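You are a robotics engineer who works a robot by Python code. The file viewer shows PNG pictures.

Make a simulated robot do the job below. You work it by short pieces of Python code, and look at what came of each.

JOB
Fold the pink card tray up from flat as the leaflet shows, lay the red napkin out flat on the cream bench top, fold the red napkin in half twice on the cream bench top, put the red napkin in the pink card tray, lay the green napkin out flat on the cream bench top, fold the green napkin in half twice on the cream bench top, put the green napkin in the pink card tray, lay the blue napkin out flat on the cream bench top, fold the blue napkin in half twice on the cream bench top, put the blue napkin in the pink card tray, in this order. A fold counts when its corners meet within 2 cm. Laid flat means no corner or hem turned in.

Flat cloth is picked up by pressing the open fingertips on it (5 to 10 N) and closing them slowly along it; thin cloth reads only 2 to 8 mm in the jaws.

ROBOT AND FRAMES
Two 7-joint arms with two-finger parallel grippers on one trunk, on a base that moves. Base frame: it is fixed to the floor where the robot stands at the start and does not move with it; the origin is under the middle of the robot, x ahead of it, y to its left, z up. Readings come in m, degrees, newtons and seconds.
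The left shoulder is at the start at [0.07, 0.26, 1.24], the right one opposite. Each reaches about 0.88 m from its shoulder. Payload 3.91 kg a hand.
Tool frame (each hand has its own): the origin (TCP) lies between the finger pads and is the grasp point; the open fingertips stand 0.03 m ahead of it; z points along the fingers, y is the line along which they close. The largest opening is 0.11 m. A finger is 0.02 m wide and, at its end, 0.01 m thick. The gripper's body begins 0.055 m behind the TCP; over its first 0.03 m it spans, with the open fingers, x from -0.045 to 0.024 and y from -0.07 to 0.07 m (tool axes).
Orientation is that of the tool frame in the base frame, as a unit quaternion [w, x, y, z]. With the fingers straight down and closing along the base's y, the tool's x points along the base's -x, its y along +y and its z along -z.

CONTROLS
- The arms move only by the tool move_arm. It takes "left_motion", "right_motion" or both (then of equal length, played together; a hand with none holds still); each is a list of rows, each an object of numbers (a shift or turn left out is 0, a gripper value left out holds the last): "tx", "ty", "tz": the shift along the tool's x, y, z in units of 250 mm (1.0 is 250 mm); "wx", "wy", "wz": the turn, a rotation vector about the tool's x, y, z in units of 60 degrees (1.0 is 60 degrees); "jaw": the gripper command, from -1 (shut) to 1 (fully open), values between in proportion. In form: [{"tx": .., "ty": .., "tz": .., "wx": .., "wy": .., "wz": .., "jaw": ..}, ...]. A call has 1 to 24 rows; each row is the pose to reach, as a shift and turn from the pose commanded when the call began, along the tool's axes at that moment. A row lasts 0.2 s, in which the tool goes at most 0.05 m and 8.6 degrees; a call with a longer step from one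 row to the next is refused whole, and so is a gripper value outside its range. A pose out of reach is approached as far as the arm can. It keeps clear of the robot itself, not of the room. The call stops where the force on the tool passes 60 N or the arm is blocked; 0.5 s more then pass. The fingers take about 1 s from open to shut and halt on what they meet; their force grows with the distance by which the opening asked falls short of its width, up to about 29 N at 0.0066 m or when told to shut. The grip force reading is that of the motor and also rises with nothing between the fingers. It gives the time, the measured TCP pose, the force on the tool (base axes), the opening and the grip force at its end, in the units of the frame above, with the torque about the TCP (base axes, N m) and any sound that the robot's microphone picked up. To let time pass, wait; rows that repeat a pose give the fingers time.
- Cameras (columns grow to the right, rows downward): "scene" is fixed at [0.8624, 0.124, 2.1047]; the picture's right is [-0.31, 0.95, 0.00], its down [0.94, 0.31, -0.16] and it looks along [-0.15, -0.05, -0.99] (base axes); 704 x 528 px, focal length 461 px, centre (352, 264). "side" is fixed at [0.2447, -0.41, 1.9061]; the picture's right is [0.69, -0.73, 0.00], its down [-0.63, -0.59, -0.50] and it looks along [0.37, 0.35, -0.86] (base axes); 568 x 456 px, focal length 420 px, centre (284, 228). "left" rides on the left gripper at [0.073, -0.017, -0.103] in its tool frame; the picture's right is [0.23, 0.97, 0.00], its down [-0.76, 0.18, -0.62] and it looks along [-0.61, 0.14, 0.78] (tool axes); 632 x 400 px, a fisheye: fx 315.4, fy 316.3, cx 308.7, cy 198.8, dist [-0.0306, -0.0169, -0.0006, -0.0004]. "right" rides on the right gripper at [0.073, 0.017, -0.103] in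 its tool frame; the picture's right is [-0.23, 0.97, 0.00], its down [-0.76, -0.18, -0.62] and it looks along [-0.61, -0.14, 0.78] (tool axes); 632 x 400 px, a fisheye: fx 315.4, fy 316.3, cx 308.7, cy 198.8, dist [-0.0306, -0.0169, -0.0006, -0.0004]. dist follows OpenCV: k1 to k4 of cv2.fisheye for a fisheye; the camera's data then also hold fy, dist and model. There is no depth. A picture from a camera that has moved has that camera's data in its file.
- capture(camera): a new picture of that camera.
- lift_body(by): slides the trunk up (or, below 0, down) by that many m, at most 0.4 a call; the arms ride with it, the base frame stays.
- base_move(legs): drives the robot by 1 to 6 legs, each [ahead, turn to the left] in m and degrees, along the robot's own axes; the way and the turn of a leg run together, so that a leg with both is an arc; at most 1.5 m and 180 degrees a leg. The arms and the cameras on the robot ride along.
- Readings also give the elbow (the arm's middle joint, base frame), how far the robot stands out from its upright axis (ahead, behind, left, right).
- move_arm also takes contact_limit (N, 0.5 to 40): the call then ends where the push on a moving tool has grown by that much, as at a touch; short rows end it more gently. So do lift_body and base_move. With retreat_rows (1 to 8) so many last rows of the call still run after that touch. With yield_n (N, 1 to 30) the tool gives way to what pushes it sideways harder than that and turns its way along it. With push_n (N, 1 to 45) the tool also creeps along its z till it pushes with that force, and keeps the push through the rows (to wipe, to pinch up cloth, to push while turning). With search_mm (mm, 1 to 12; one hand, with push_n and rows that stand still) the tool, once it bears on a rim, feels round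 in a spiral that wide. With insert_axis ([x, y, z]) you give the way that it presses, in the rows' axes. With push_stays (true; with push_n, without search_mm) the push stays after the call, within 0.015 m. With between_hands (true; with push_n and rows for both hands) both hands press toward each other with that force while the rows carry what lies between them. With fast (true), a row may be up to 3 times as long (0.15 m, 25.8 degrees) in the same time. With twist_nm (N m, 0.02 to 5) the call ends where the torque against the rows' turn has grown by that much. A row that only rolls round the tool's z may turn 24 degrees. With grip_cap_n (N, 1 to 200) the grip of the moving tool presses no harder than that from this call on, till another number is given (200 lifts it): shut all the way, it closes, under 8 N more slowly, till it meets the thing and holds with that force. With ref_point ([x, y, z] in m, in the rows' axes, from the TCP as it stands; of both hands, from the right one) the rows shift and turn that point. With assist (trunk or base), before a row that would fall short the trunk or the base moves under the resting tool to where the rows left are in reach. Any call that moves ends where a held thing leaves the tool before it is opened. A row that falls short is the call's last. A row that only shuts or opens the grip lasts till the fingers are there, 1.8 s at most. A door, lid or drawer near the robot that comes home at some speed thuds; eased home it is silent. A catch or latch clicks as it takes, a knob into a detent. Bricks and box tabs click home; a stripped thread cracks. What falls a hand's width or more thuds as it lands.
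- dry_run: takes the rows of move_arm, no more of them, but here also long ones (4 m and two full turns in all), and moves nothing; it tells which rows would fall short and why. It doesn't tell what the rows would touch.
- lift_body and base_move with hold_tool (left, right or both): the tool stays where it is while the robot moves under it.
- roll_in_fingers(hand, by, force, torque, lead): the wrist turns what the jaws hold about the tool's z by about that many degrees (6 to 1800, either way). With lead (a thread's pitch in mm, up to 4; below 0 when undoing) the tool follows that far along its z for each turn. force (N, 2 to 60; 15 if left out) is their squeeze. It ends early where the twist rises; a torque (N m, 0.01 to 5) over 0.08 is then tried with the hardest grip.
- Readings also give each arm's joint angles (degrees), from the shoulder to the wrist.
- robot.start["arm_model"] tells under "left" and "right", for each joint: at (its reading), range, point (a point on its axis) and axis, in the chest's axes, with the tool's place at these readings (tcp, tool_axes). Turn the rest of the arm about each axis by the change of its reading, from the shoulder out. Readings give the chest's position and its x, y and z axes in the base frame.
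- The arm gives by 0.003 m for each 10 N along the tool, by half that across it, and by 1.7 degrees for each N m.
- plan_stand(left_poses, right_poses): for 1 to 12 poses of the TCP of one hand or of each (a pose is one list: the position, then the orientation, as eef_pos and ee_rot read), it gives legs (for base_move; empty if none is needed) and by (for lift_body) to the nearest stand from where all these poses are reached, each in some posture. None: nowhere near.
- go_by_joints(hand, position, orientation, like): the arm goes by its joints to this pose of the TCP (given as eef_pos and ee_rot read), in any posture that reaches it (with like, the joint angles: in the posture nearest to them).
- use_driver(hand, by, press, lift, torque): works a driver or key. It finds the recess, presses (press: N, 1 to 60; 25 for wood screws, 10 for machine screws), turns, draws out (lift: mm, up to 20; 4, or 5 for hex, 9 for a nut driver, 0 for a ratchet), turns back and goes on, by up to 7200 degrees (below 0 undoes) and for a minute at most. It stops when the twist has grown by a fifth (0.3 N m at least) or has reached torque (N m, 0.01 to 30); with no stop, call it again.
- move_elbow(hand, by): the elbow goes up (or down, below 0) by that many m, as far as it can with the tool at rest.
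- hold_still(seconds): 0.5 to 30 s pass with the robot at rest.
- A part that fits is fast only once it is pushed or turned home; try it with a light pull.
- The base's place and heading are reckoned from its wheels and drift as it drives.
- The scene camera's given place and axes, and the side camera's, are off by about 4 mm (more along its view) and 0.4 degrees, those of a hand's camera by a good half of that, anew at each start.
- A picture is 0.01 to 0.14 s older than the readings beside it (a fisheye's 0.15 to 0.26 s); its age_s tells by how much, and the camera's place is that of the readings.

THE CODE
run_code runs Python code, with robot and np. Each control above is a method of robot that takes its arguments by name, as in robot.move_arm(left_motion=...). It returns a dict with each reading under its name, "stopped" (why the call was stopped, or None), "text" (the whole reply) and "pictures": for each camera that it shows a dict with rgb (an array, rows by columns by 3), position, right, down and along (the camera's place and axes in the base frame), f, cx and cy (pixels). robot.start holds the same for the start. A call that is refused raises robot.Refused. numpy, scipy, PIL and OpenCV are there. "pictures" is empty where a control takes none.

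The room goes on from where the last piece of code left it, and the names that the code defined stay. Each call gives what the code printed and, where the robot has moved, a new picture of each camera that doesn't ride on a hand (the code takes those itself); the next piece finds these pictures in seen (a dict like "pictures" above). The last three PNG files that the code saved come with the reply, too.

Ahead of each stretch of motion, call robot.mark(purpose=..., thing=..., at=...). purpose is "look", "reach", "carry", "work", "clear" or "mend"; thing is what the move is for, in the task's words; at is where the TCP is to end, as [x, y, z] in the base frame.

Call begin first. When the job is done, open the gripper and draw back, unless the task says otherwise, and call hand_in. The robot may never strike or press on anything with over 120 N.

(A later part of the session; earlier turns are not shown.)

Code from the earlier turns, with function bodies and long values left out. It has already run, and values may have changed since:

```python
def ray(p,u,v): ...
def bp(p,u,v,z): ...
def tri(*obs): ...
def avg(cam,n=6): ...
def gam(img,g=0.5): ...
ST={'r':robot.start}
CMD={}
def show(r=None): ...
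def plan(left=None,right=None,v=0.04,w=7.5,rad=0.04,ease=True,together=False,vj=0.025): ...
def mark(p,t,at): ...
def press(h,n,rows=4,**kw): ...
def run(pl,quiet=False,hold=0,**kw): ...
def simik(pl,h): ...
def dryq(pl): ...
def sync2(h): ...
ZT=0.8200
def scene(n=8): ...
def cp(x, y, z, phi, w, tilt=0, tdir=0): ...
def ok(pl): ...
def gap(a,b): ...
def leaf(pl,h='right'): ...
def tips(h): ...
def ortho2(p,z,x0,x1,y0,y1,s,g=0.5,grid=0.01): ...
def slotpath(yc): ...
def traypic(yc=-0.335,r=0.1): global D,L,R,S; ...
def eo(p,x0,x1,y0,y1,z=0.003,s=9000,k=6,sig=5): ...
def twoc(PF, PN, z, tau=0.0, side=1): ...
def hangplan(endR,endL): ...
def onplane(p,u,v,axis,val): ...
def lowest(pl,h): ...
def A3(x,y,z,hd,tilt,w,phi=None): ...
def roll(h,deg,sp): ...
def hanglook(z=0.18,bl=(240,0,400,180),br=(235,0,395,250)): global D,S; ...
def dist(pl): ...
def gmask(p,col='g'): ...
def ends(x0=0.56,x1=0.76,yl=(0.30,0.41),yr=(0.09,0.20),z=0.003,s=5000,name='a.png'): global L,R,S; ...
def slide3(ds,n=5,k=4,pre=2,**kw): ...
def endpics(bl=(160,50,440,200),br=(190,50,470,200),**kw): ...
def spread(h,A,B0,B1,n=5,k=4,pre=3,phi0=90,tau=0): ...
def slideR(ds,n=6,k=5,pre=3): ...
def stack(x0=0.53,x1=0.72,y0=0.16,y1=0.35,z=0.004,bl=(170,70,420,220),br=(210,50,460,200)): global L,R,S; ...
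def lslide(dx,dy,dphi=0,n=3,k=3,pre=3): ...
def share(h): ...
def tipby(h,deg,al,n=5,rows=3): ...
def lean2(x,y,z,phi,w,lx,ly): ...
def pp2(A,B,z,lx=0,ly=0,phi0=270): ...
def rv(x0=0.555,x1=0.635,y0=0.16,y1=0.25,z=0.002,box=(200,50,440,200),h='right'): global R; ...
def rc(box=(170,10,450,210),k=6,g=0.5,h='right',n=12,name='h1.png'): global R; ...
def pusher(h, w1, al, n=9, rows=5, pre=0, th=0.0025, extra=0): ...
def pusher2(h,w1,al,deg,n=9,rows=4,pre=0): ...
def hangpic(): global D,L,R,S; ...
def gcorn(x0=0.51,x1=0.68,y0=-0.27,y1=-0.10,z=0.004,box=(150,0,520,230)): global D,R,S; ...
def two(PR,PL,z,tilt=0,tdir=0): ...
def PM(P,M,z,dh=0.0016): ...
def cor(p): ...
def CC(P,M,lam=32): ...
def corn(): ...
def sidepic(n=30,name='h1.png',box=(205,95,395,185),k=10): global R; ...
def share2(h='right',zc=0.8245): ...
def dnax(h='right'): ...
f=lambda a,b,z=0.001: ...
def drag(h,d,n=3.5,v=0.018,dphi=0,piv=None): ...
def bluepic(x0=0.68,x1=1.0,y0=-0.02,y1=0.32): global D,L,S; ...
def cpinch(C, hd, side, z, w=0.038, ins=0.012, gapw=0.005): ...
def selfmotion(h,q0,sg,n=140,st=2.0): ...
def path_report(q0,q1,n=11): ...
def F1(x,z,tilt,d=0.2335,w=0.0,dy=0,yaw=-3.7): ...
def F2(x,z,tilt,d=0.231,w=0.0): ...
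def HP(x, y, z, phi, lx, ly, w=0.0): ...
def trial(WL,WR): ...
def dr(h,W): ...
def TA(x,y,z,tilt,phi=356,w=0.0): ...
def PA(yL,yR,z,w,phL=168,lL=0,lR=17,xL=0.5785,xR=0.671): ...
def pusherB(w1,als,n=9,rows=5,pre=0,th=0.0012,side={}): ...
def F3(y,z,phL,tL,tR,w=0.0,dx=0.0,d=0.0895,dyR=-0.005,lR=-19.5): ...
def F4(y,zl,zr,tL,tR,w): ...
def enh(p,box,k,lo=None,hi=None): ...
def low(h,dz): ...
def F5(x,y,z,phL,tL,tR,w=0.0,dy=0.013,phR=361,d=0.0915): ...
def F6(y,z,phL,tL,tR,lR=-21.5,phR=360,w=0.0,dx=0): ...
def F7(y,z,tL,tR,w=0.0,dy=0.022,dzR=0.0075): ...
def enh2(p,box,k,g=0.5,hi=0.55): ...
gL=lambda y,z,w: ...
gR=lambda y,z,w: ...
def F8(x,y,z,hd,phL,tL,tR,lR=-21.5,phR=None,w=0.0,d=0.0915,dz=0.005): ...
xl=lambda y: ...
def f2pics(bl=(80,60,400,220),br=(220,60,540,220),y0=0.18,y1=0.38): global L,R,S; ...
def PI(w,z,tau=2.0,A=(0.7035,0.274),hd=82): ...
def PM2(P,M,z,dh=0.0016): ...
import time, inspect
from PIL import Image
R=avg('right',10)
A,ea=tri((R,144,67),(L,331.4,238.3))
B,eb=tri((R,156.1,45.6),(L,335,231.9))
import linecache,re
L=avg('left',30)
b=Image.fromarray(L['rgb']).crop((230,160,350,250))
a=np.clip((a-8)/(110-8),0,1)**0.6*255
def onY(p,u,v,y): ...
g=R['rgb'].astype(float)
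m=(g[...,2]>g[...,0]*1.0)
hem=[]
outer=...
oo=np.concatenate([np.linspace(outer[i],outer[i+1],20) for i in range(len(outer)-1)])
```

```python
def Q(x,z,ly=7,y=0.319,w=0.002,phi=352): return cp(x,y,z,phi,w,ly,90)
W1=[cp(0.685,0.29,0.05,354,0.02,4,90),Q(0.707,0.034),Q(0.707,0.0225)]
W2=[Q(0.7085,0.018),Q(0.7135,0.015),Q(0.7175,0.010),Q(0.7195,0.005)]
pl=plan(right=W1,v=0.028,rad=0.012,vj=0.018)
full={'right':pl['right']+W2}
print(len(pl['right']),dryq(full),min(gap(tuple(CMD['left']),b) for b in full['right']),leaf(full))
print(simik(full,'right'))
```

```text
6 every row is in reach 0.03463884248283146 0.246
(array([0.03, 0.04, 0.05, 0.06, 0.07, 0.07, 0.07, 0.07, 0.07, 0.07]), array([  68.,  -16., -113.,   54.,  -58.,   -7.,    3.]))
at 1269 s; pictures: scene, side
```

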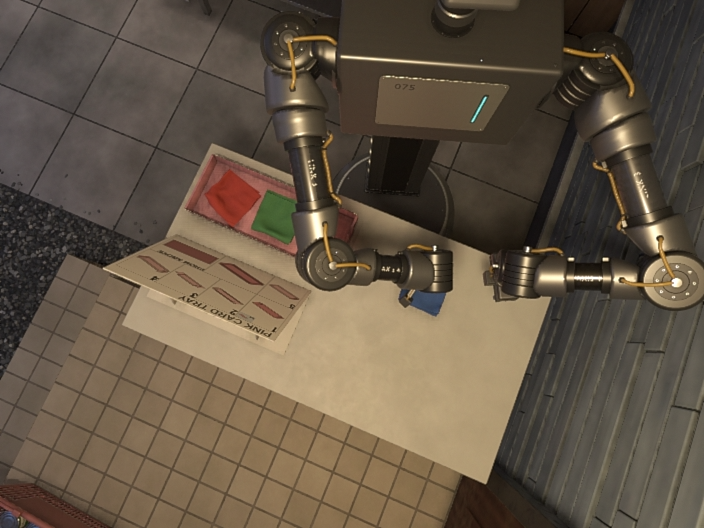

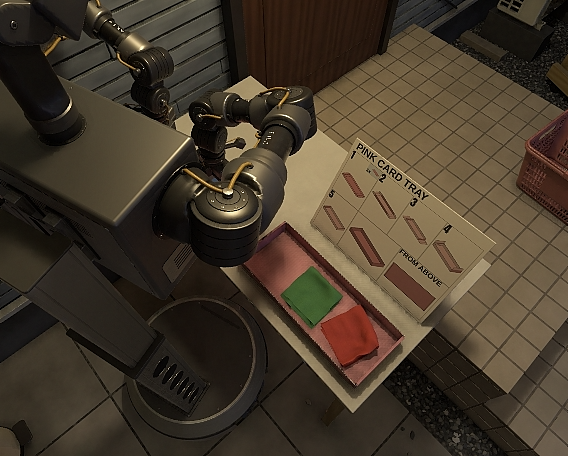

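```python
W1=[cp(0.685,0.29,0.05,354,0.02,4,90),Q(0.707,0.034),Q(0.707,0.021)]
W2=[Q(0.7075,0.0175),Q(0.7105,0.015),Q(0.714,0.0125),Q(0.717,0.0095),Q(0.719,0.0065),Q(0.7195,0.004)]
pl=plan(right=W1,v=0.026,rad=0.012,vj=0.016)
mark('mend','blue napkin',W2[-1][0])
run({'right':pl['right']+W2},quiet=True)
print(tips('right'),ST['r']['right_contact_force'])
press('right',4,2);sync2('right');share('right');print(tips('right'))
R=avg('right',10);L=avg('left',16)
Image.fromarray(gam(R['rgb'],0.5)).crop((150,50,470,230)).resize((1600,900),Image.LANCZOS).save('h1.png')
b=Image.fromarray(gam(L['rgb'],0.5)).crop((220,150,360,260));b.resize((b.width*9,b.height*9),Image.LANCZOS).save('l.png')
```

```text
[0.7189 0.3185 0.8238] [-0.3, 0.4, 2.1]
  >> stops so far: 2, the hardest at 84 N
right F [-0.6  0.3  2.2] T [-0.03  0.01 -0.02] centre of push (tool x,y) 0.008 0.0207 base [0.724  0.297  0.8212]
[0.719  0.3185 0.8237]
at 1272 s; pictures: scene, side, h1.png, l.png
```

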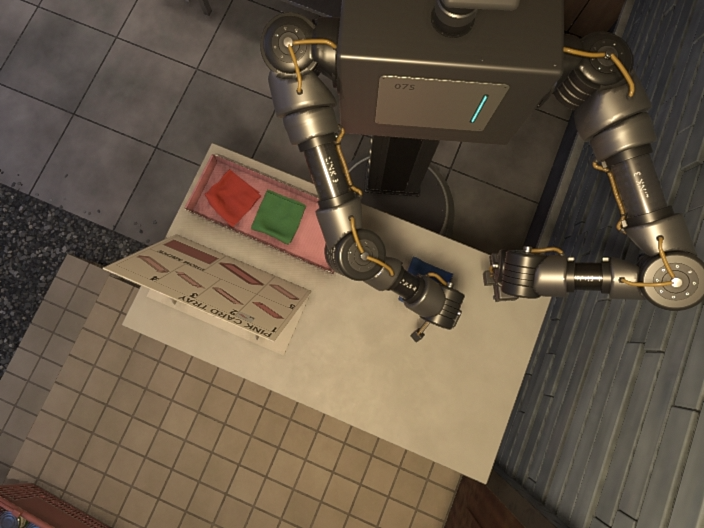

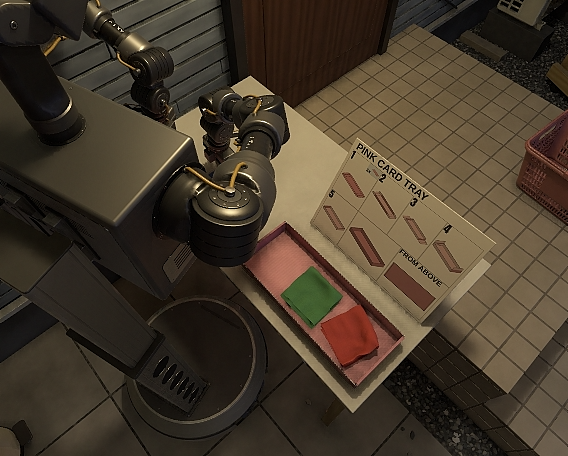

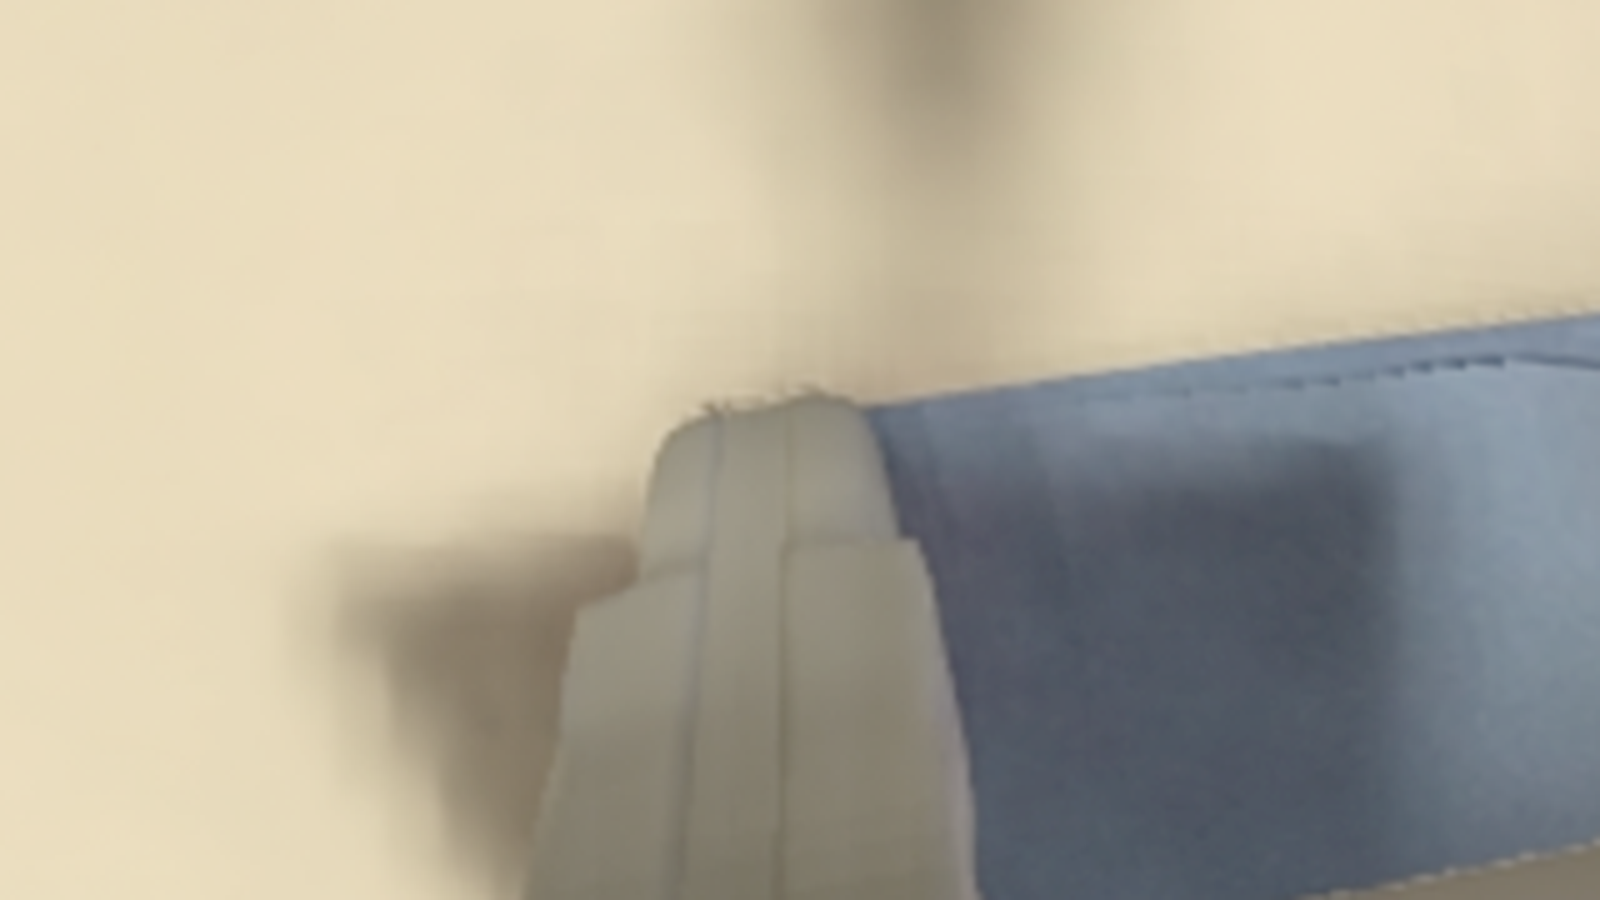

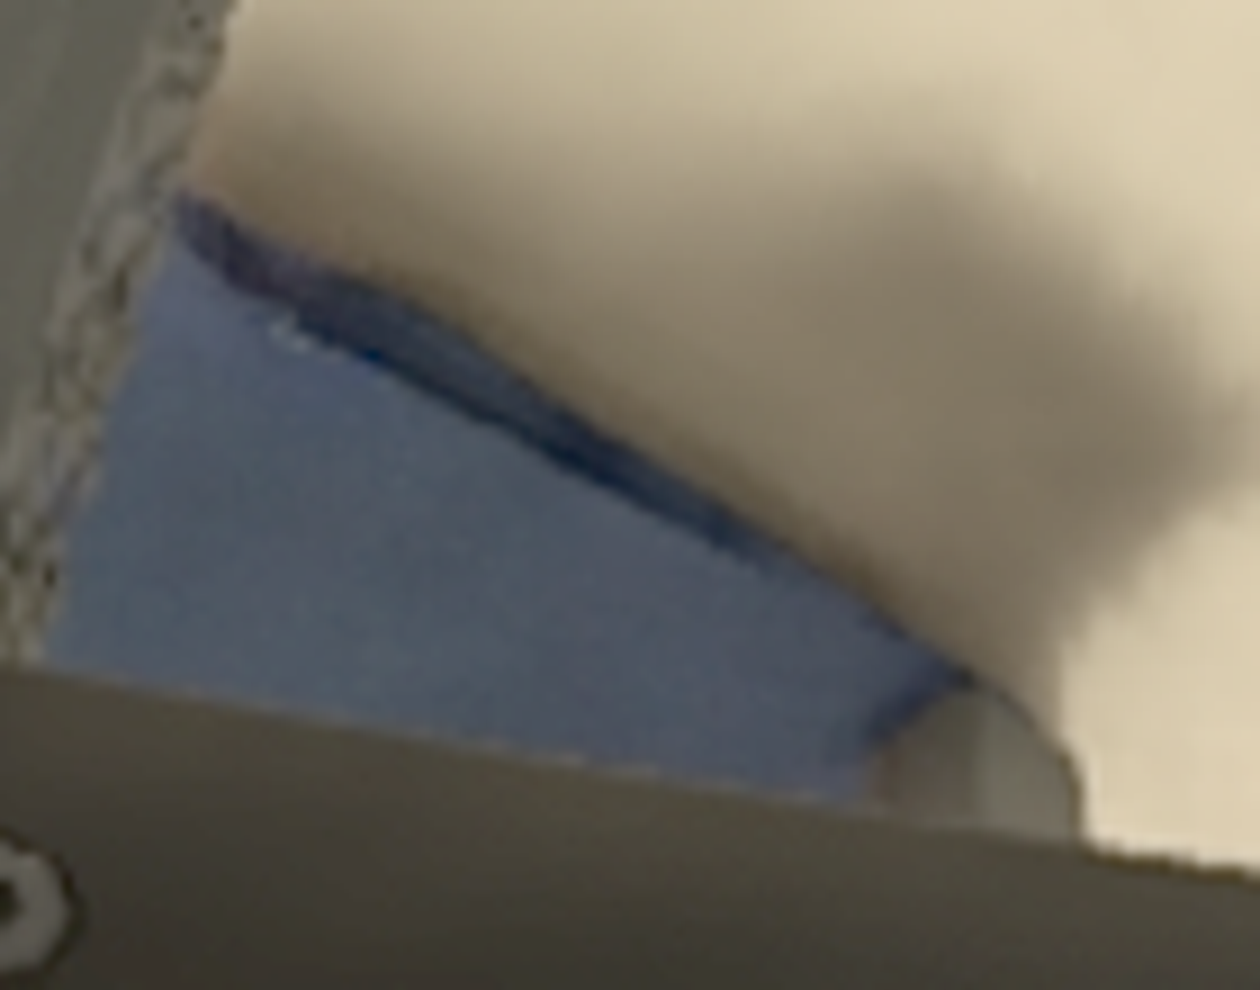

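```python
hov=cp(0.652,0.243,0.05,357,0.058,-2,267)
pl=plan(right=[cp(0.69,0.29,0.05,354,0.03,4,90),hov],v=0.03,rad=0.015,vj=0.018)
CM=CMD['right']
pre=[Q(0.7205,0.008),Q(0.7215,0.014),Q(0.7215,0.026)]
CMD['right']=list(pre[-1]); pl=plan(right=[Q(0.718,0.04),hov],v=0.028,rad=0.012,vj=0.018); CMD['right']=CM
mark('clear','blue napkin',hov[0])
run({'right':pre+pl['right']})
time.sleep(2.2)
R=avg('right',12); L=avg('left',20); S=avg('scene',8)
ortho2(R,0.003,0.56,0.75,0.19,0.37,6000,0.55,0.01).save('a.png')
b=Image.fromarray(gam(L['rgb'],0.5)).crop((220,150,360,260));b.resize((b.width*9,b.height*9),Image.LANCZOS).save('l.png')
b=Image.fromarray(gam(R['rgb'],0.5)).crop((120,0,260,110));b.resize((b.width*9,b.height*9),Image.LANCZOS).save('r.png')
```

```text
t 1274.4 stopped None {}
left [0.6106 0.4224 0.9674] z [-0.005  0.111 -0.994] phi 112.4 F [-0.8, 0.0, 0.3] w 0.0601 g 0.1 
    q [86.0, 27.9, -117.5, 122.2, -73.0, -19.2, 102.3] el [0.592, 0.6053, 1.3285]
right [0.6505 0.2422 0.9003] z [ 0.003  0.036 -0.999] phi -3.2 F [0.2, -1.1, 0.2] w 0.0585 g 0.0 
    q [71.6, -7.3, -108.7, 87.2, -70.8, -18.3, 20.9] el [0.7337, 0.0293, 1.2382]
at 1274 s; pictures: scene, side, a.png, l.png, r.png
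```

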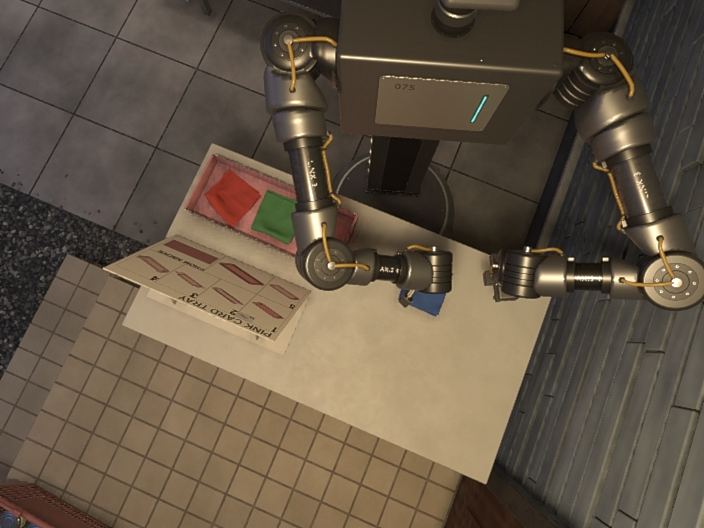

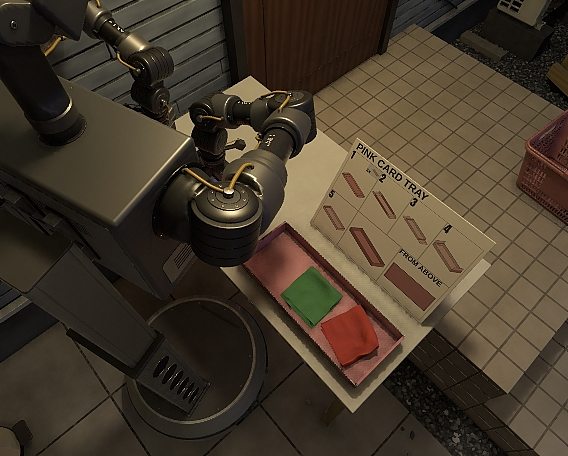

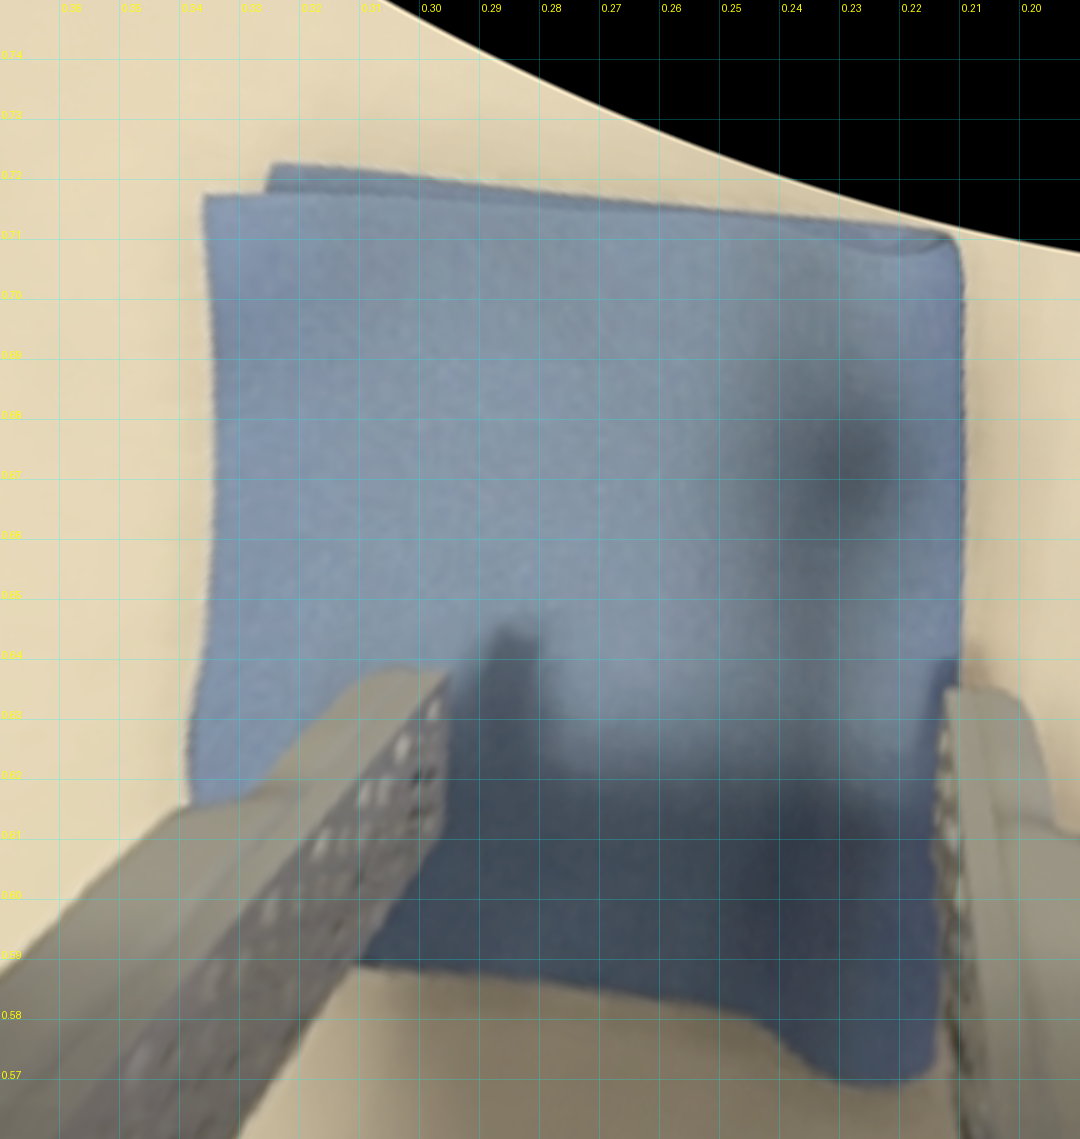

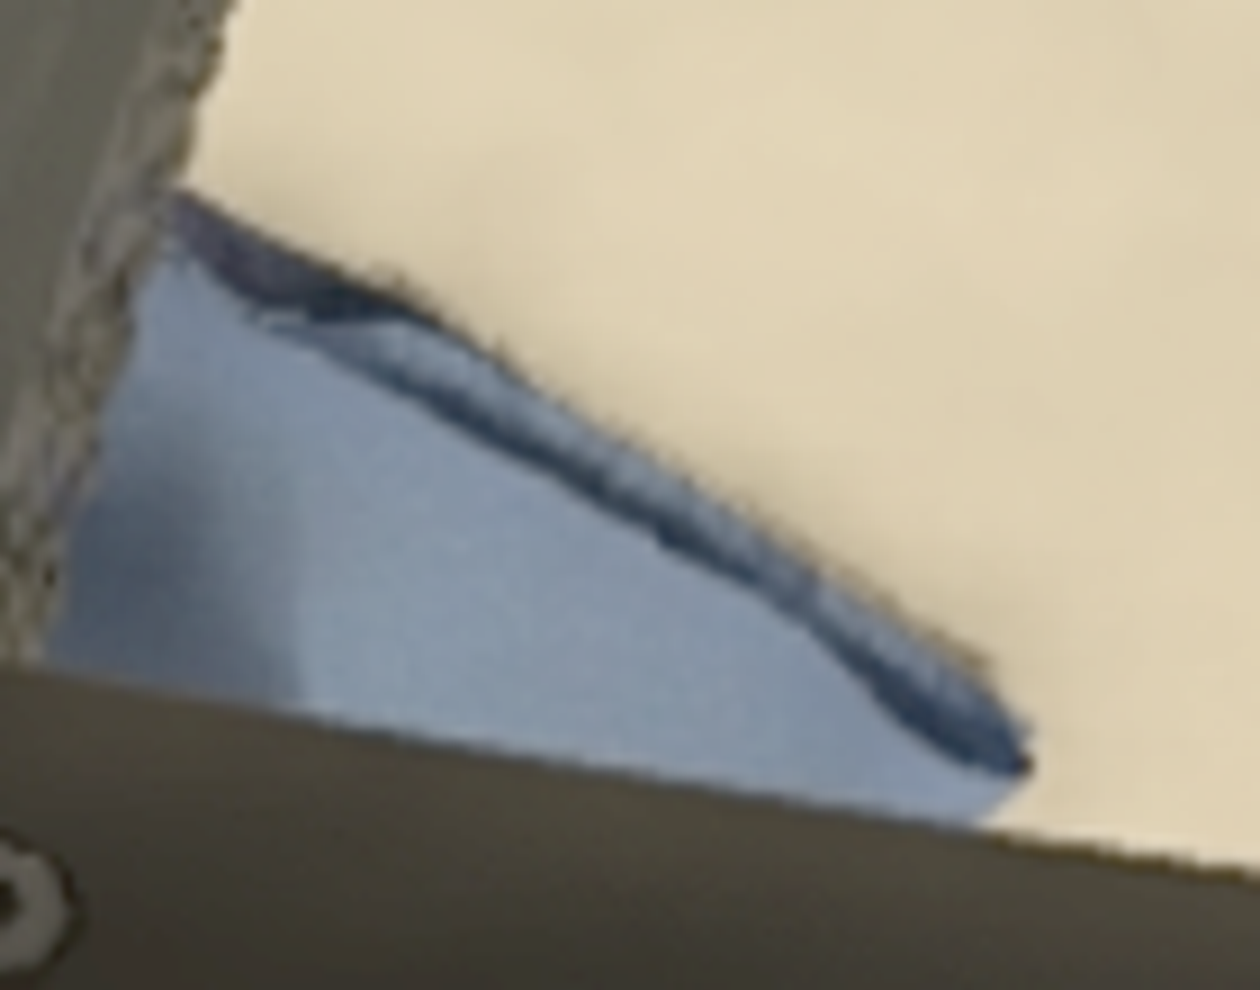

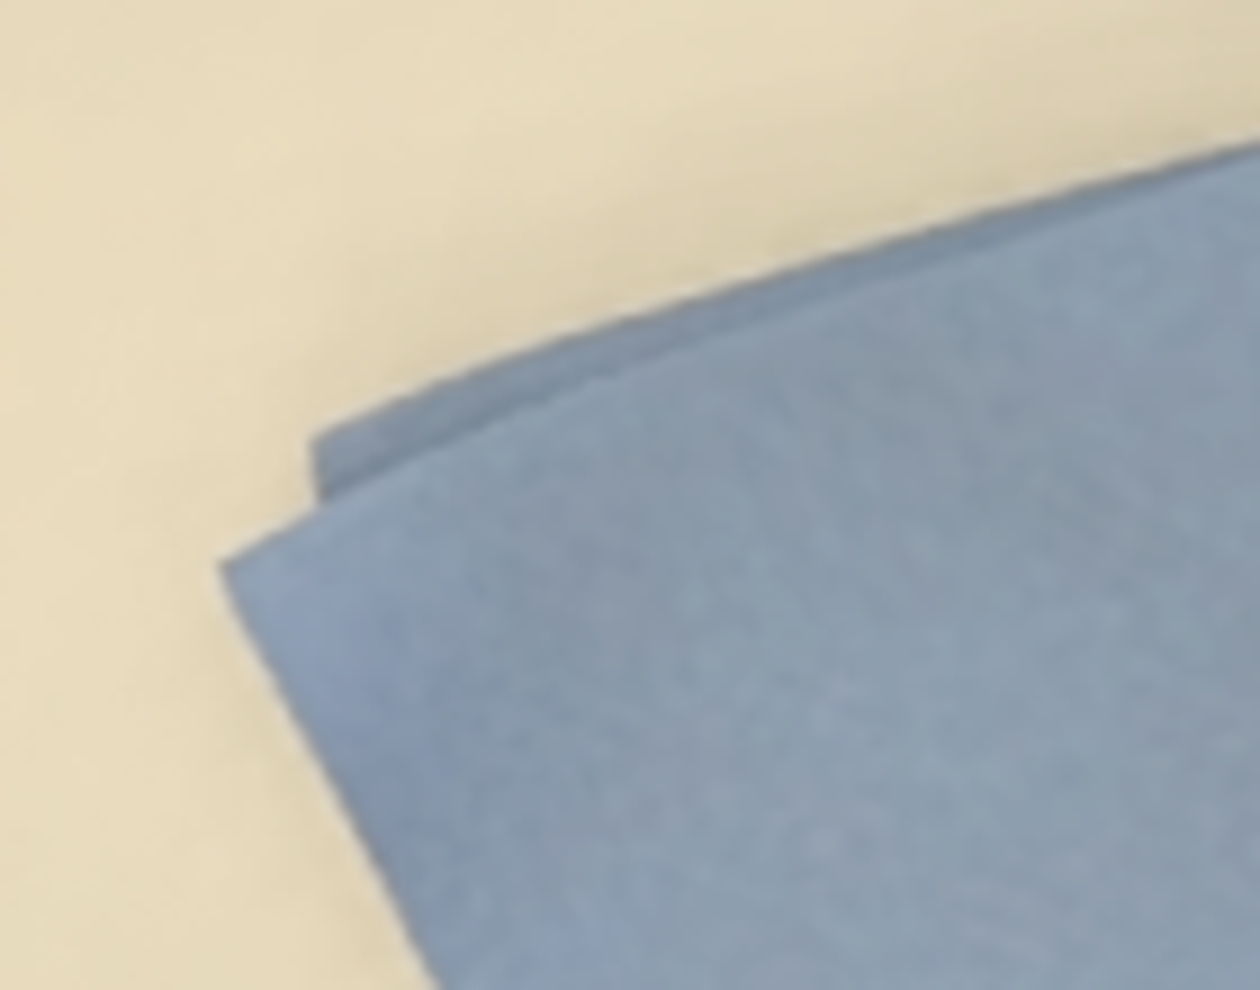

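```python
A,ea=tri((R,120+218/9,566/9),(L,220+1032/9,150+773/9)); B,eb=tri((R,120+311/9,440/9),(L,220+1033/9,150+735/9))
print(A,ea,B,eb,np.linalg.norm(A-B),np.linalg.norm((A-B)[:2]))
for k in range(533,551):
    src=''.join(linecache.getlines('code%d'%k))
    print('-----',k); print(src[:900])
```

```text
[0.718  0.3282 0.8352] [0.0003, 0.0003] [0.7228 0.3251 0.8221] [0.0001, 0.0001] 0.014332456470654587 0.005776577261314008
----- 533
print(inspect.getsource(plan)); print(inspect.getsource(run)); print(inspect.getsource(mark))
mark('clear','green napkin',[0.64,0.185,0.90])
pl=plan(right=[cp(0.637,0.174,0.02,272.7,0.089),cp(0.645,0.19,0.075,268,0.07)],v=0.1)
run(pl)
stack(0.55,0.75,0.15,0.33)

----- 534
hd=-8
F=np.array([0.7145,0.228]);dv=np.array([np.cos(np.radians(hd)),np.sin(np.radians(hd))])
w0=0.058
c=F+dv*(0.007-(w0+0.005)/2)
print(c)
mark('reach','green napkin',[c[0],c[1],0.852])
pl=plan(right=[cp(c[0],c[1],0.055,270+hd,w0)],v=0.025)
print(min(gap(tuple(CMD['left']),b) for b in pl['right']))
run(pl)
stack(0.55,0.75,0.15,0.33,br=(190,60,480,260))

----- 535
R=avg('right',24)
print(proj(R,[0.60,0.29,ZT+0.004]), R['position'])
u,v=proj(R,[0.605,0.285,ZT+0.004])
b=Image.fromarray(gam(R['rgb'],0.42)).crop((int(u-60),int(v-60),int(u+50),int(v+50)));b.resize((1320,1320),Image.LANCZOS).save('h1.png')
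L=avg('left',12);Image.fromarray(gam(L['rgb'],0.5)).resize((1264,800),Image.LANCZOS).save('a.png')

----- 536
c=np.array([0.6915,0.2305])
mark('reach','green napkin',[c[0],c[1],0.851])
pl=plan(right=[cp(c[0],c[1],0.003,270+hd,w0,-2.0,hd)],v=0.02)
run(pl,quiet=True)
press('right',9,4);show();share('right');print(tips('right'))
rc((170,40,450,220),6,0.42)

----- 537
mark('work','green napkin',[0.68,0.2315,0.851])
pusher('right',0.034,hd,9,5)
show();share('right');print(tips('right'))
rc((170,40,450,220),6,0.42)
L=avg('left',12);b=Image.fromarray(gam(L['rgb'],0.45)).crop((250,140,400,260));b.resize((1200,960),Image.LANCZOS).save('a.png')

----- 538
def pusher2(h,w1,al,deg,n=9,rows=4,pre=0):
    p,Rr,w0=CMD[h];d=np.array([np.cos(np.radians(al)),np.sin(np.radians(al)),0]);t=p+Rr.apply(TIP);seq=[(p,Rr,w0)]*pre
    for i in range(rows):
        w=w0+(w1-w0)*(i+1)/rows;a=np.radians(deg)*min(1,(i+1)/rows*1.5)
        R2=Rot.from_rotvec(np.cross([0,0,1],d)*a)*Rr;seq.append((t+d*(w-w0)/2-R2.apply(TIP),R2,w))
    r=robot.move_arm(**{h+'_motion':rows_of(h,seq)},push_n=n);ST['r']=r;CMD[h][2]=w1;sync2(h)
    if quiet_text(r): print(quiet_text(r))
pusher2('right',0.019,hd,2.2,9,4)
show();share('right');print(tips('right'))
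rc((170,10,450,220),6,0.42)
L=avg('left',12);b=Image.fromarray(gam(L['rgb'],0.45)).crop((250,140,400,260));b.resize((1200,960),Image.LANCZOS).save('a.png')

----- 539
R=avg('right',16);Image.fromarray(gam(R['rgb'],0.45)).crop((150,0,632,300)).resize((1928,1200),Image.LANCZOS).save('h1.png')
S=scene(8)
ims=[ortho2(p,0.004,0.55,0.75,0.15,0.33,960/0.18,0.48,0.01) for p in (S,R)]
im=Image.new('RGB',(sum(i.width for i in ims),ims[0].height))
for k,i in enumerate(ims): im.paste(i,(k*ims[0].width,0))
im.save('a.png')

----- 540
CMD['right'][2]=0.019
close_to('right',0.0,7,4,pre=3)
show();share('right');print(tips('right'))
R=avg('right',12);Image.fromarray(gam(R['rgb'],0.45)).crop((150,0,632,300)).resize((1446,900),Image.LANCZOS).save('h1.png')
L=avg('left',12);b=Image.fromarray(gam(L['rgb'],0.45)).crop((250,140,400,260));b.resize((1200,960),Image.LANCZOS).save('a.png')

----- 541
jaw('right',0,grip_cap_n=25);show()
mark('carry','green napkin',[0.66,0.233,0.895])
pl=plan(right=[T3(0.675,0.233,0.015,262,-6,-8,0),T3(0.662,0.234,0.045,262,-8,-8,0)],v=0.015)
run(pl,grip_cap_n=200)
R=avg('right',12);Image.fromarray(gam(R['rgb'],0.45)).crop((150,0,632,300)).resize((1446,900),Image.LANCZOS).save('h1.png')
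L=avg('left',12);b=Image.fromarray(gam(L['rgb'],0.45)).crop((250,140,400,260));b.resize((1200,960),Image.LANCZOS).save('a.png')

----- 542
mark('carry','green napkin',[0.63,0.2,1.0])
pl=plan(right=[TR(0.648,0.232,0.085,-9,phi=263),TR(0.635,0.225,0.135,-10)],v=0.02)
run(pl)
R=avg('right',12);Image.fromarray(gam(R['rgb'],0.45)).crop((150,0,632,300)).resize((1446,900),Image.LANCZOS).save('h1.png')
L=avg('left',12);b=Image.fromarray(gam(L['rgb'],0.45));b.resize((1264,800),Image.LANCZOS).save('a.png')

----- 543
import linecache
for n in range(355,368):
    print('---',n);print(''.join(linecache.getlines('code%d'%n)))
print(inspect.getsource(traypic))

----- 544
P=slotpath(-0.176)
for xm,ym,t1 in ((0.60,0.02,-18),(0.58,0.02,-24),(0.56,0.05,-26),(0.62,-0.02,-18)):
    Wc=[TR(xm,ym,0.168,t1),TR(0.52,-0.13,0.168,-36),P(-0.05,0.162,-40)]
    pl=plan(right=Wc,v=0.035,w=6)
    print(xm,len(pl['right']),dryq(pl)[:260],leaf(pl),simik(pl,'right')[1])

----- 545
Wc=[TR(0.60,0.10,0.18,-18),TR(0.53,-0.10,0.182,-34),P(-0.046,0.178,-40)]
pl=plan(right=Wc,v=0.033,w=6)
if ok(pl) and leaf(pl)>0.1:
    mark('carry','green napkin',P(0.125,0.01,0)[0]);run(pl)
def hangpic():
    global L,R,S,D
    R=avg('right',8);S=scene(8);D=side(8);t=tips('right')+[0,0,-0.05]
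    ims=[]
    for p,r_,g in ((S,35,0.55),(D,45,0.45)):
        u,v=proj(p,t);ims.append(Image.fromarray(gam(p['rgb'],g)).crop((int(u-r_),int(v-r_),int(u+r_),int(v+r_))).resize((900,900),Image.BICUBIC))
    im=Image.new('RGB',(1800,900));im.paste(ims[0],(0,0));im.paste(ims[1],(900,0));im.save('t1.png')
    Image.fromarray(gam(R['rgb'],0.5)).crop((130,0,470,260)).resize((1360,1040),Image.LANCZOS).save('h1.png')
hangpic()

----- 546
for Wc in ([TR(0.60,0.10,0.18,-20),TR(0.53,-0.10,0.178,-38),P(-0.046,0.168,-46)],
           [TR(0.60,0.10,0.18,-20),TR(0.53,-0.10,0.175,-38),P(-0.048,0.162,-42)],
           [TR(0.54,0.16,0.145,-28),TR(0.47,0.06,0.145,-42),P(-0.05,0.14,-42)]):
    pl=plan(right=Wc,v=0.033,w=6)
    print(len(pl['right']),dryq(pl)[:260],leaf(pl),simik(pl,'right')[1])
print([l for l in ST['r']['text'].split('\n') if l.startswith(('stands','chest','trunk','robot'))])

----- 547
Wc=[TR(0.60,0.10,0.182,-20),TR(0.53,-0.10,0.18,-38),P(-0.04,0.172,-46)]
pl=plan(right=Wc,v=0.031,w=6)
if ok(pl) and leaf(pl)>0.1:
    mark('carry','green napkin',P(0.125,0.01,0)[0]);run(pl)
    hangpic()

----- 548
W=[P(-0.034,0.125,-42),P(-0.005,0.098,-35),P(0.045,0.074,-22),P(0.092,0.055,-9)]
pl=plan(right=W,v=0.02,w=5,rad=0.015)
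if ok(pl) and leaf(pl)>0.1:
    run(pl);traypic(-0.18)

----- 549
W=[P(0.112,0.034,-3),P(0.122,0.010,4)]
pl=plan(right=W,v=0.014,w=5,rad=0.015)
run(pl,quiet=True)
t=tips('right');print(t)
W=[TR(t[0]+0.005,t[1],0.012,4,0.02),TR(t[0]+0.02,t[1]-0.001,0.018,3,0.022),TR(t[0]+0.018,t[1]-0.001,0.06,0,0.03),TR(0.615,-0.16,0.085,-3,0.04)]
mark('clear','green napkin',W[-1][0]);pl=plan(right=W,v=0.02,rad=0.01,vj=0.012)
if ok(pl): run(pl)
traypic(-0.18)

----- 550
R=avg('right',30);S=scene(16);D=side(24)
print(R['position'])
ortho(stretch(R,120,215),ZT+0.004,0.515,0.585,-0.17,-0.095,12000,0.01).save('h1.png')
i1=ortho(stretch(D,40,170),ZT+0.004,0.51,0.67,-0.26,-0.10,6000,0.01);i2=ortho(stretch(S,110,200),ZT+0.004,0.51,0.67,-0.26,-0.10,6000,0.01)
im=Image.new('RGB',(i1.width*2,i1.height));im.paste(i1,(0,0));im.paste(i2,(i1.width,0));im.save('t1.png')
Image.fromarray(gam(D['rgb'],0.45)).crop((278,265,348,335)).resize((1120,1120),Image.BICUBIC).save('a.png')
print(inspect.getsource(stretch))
at 1274 s; pictures: none, as the robot has not moved
```

```python
hd=268;w0=0.058
c=np.array([0.648,0.234])
G=cp(c[0],c[1],0.003,358,w0,-2.0,hd)
pl=plan(right=[cp(c[0]+0.001,c[1],0.025,358,w0,-2.0,hd),G],v=0.02,rad=0.01)
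mark('reach','blue napkin',G[0])
if ok(pl):
    run(pl,quiet=True)
    press('right',9,4);show();share('right');print(tips('right'))
    R=avg('right',12);Image.fromarray(gam(R['rgb'],0.45)).crop((100,0,532,280)).resize((1728,1120),Image.LANCZOS).save('h1.png')
    L=avg('left',12);b=Image.fromarray(gam(L['rgb'],0.5)).crop((220,150,360,260));b.resize((b.width*7,b.height*7),Image.LANCZOS).save('l.png')
```

```text
>> stops so far: 2, the hardest at 84 N
t 1276.8 stopped None {}
left [0.6104 0.4222 0.9673] z [-0.005  0.111 -0.994] phi 112.4 F [0.0, 0.2, -0.8] w 0.0601 g 0.1 
    q [85.7, 27.9, -117.6, 122.0, -72.9, -19.4, 102.1] el [0.592, 0.6053, 1.3285]
right [0.6476 0.2338 0.8516] z [ 0.005  0.034 -0.999] phi -2.0 F [0.5, -0.4, 8.5] w 0.0584 g 0.1 
    q [67.1, -7.4, -113.5, 81.6, -64.7, -20.1, 14.5] el [0.7237, 0.0248, 1.2102]
right F [ 0.5 -0.4  8.5] T [-0.11  0.04 -0.01] centre of push (tool x,y) -0.0061 0.0128 base [0.6412 0.2223 0.8212]
[0.6477 0.2348 0.8216]
at 1277 s; pictures: scene, side, h1.png, l.png
```

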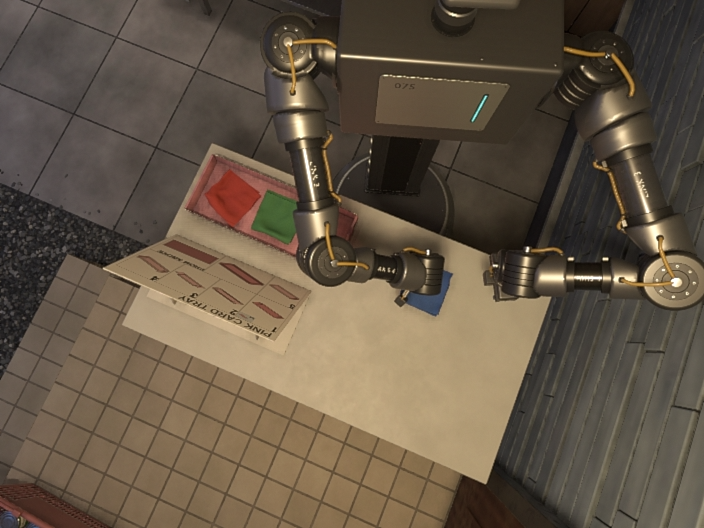

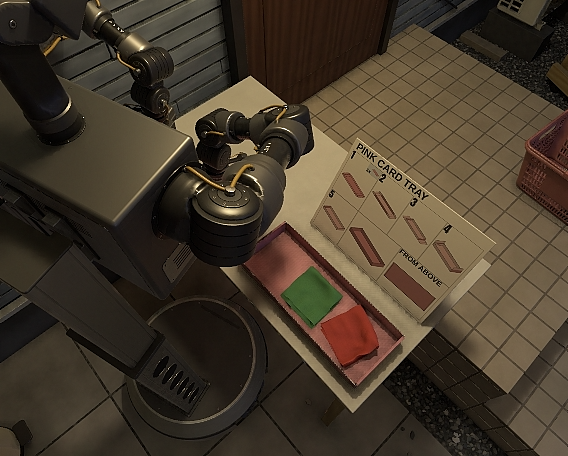

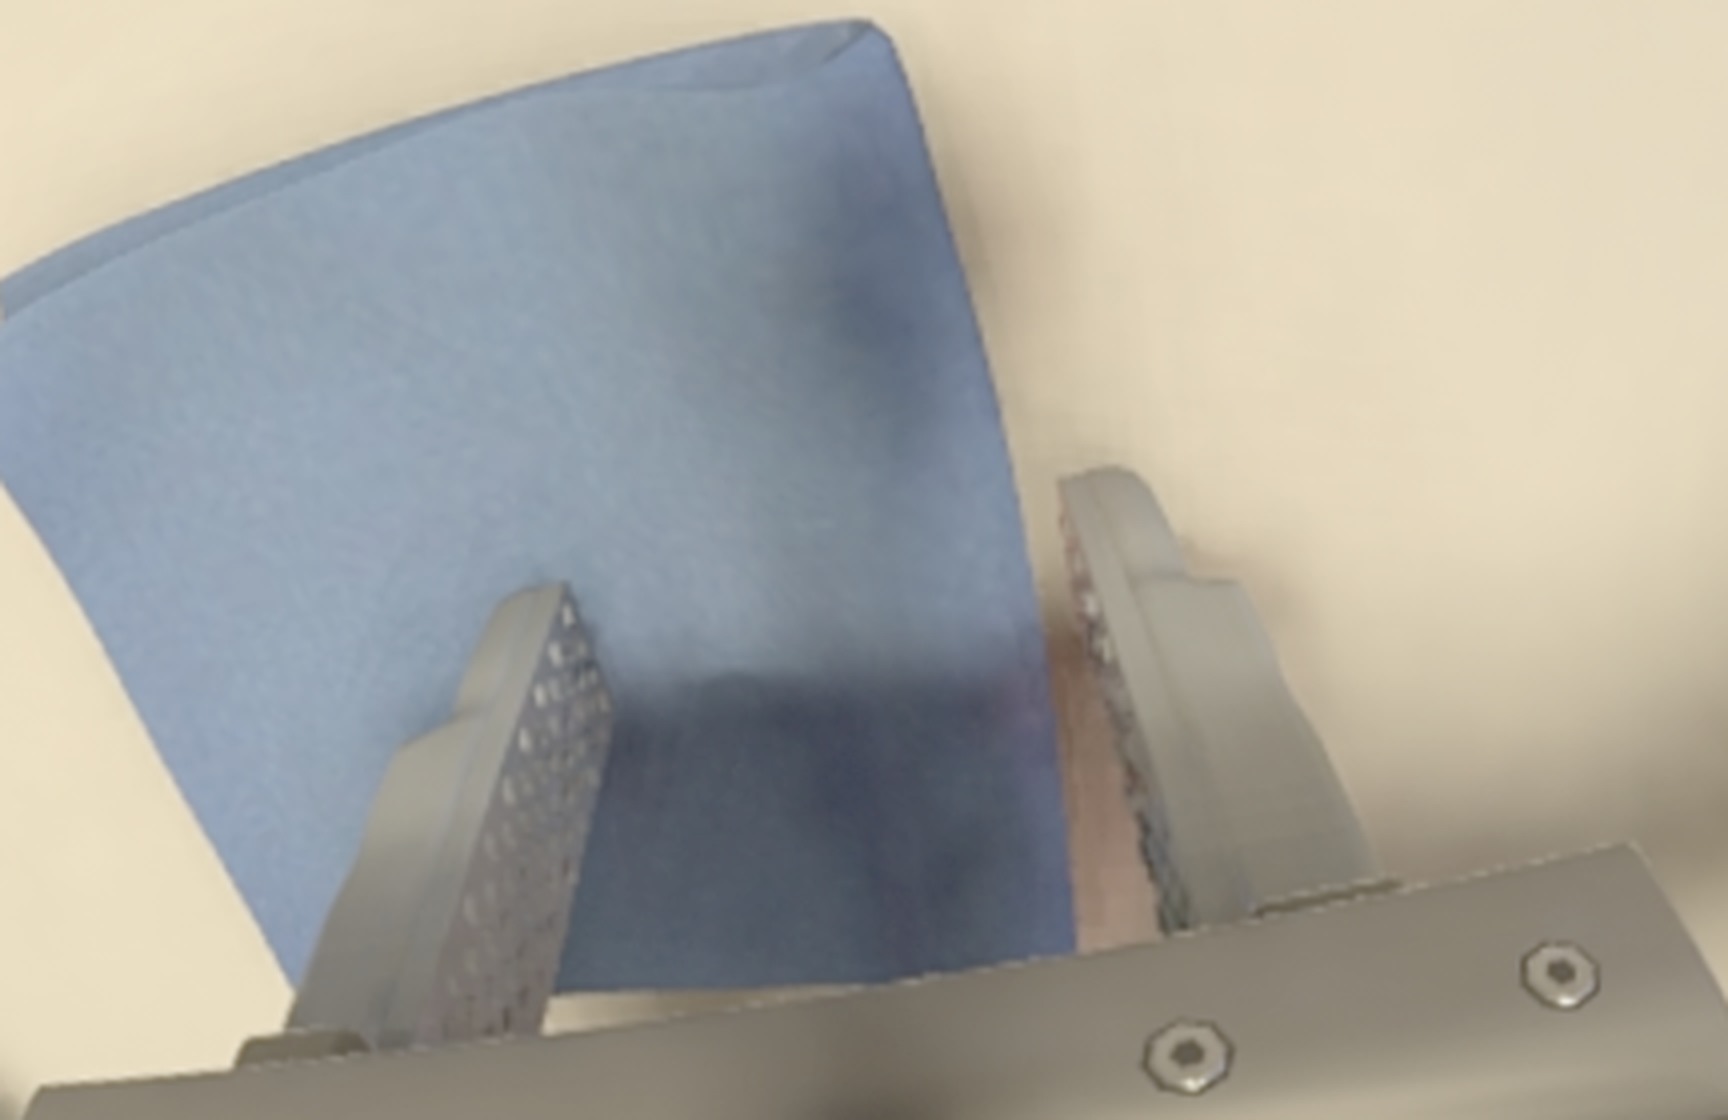

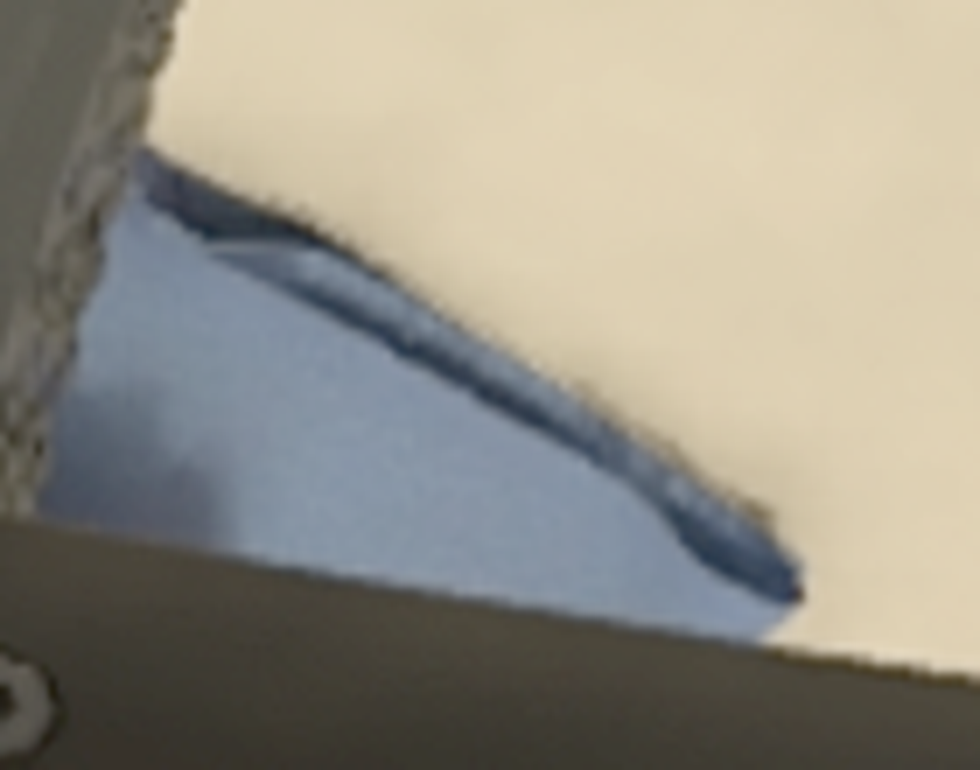

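```python
S=scene(24)
ortho2(S,0.003,0.56,0.76,0.24,0.38,6000,0.6,0.01).save('c.png')
```

```text
at 1277 s; pictures: c.png
```

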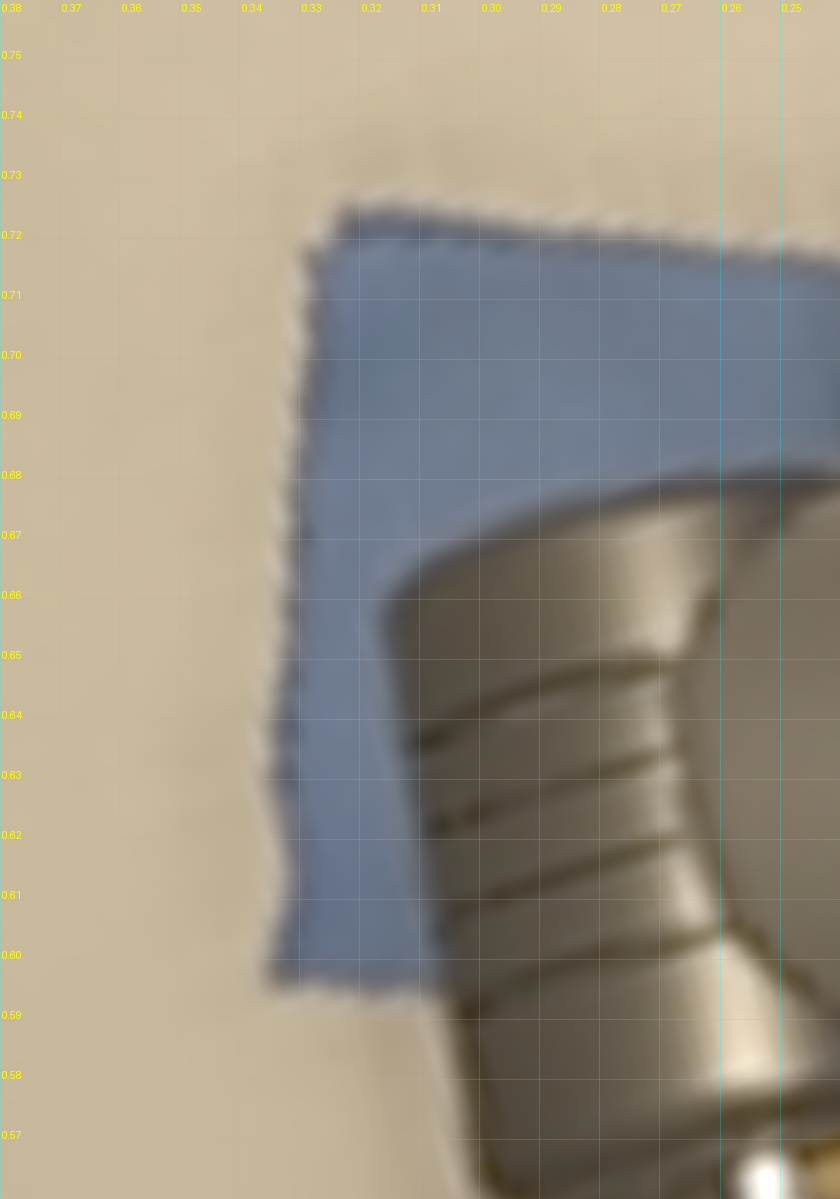

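```python
mark('reach','blue napkin',[0.648,0.262,0.851])
pusher('right',0.034,hd,9,5)
share('right');print(tips('right'))
R=avg('right',12);Image.fromarray(gam(R['rgb'],0.45)).crop((100,0,532,280)).resize((1728,1120),Image.LANCZOS).save('h1.png')
L=avg('left',12);b=Image.fromarray(gam(L['rgb'],0.5)).crop((220,150,360,260));b.resize((b.width*7,b.height*7),Image.LANCZOS).save('l.png')
```

```text
right F [ 0.3 -4.7  8.8] T [-0.05  0.05  0.02] centre of push (tool x,y) -0.0071 -0.0084 base [0.6418 0.2536 0.8214]
[0.6485 0.245  0.821 ]
at 1278 s; pictures: scene, side, h1.png, l.png
```

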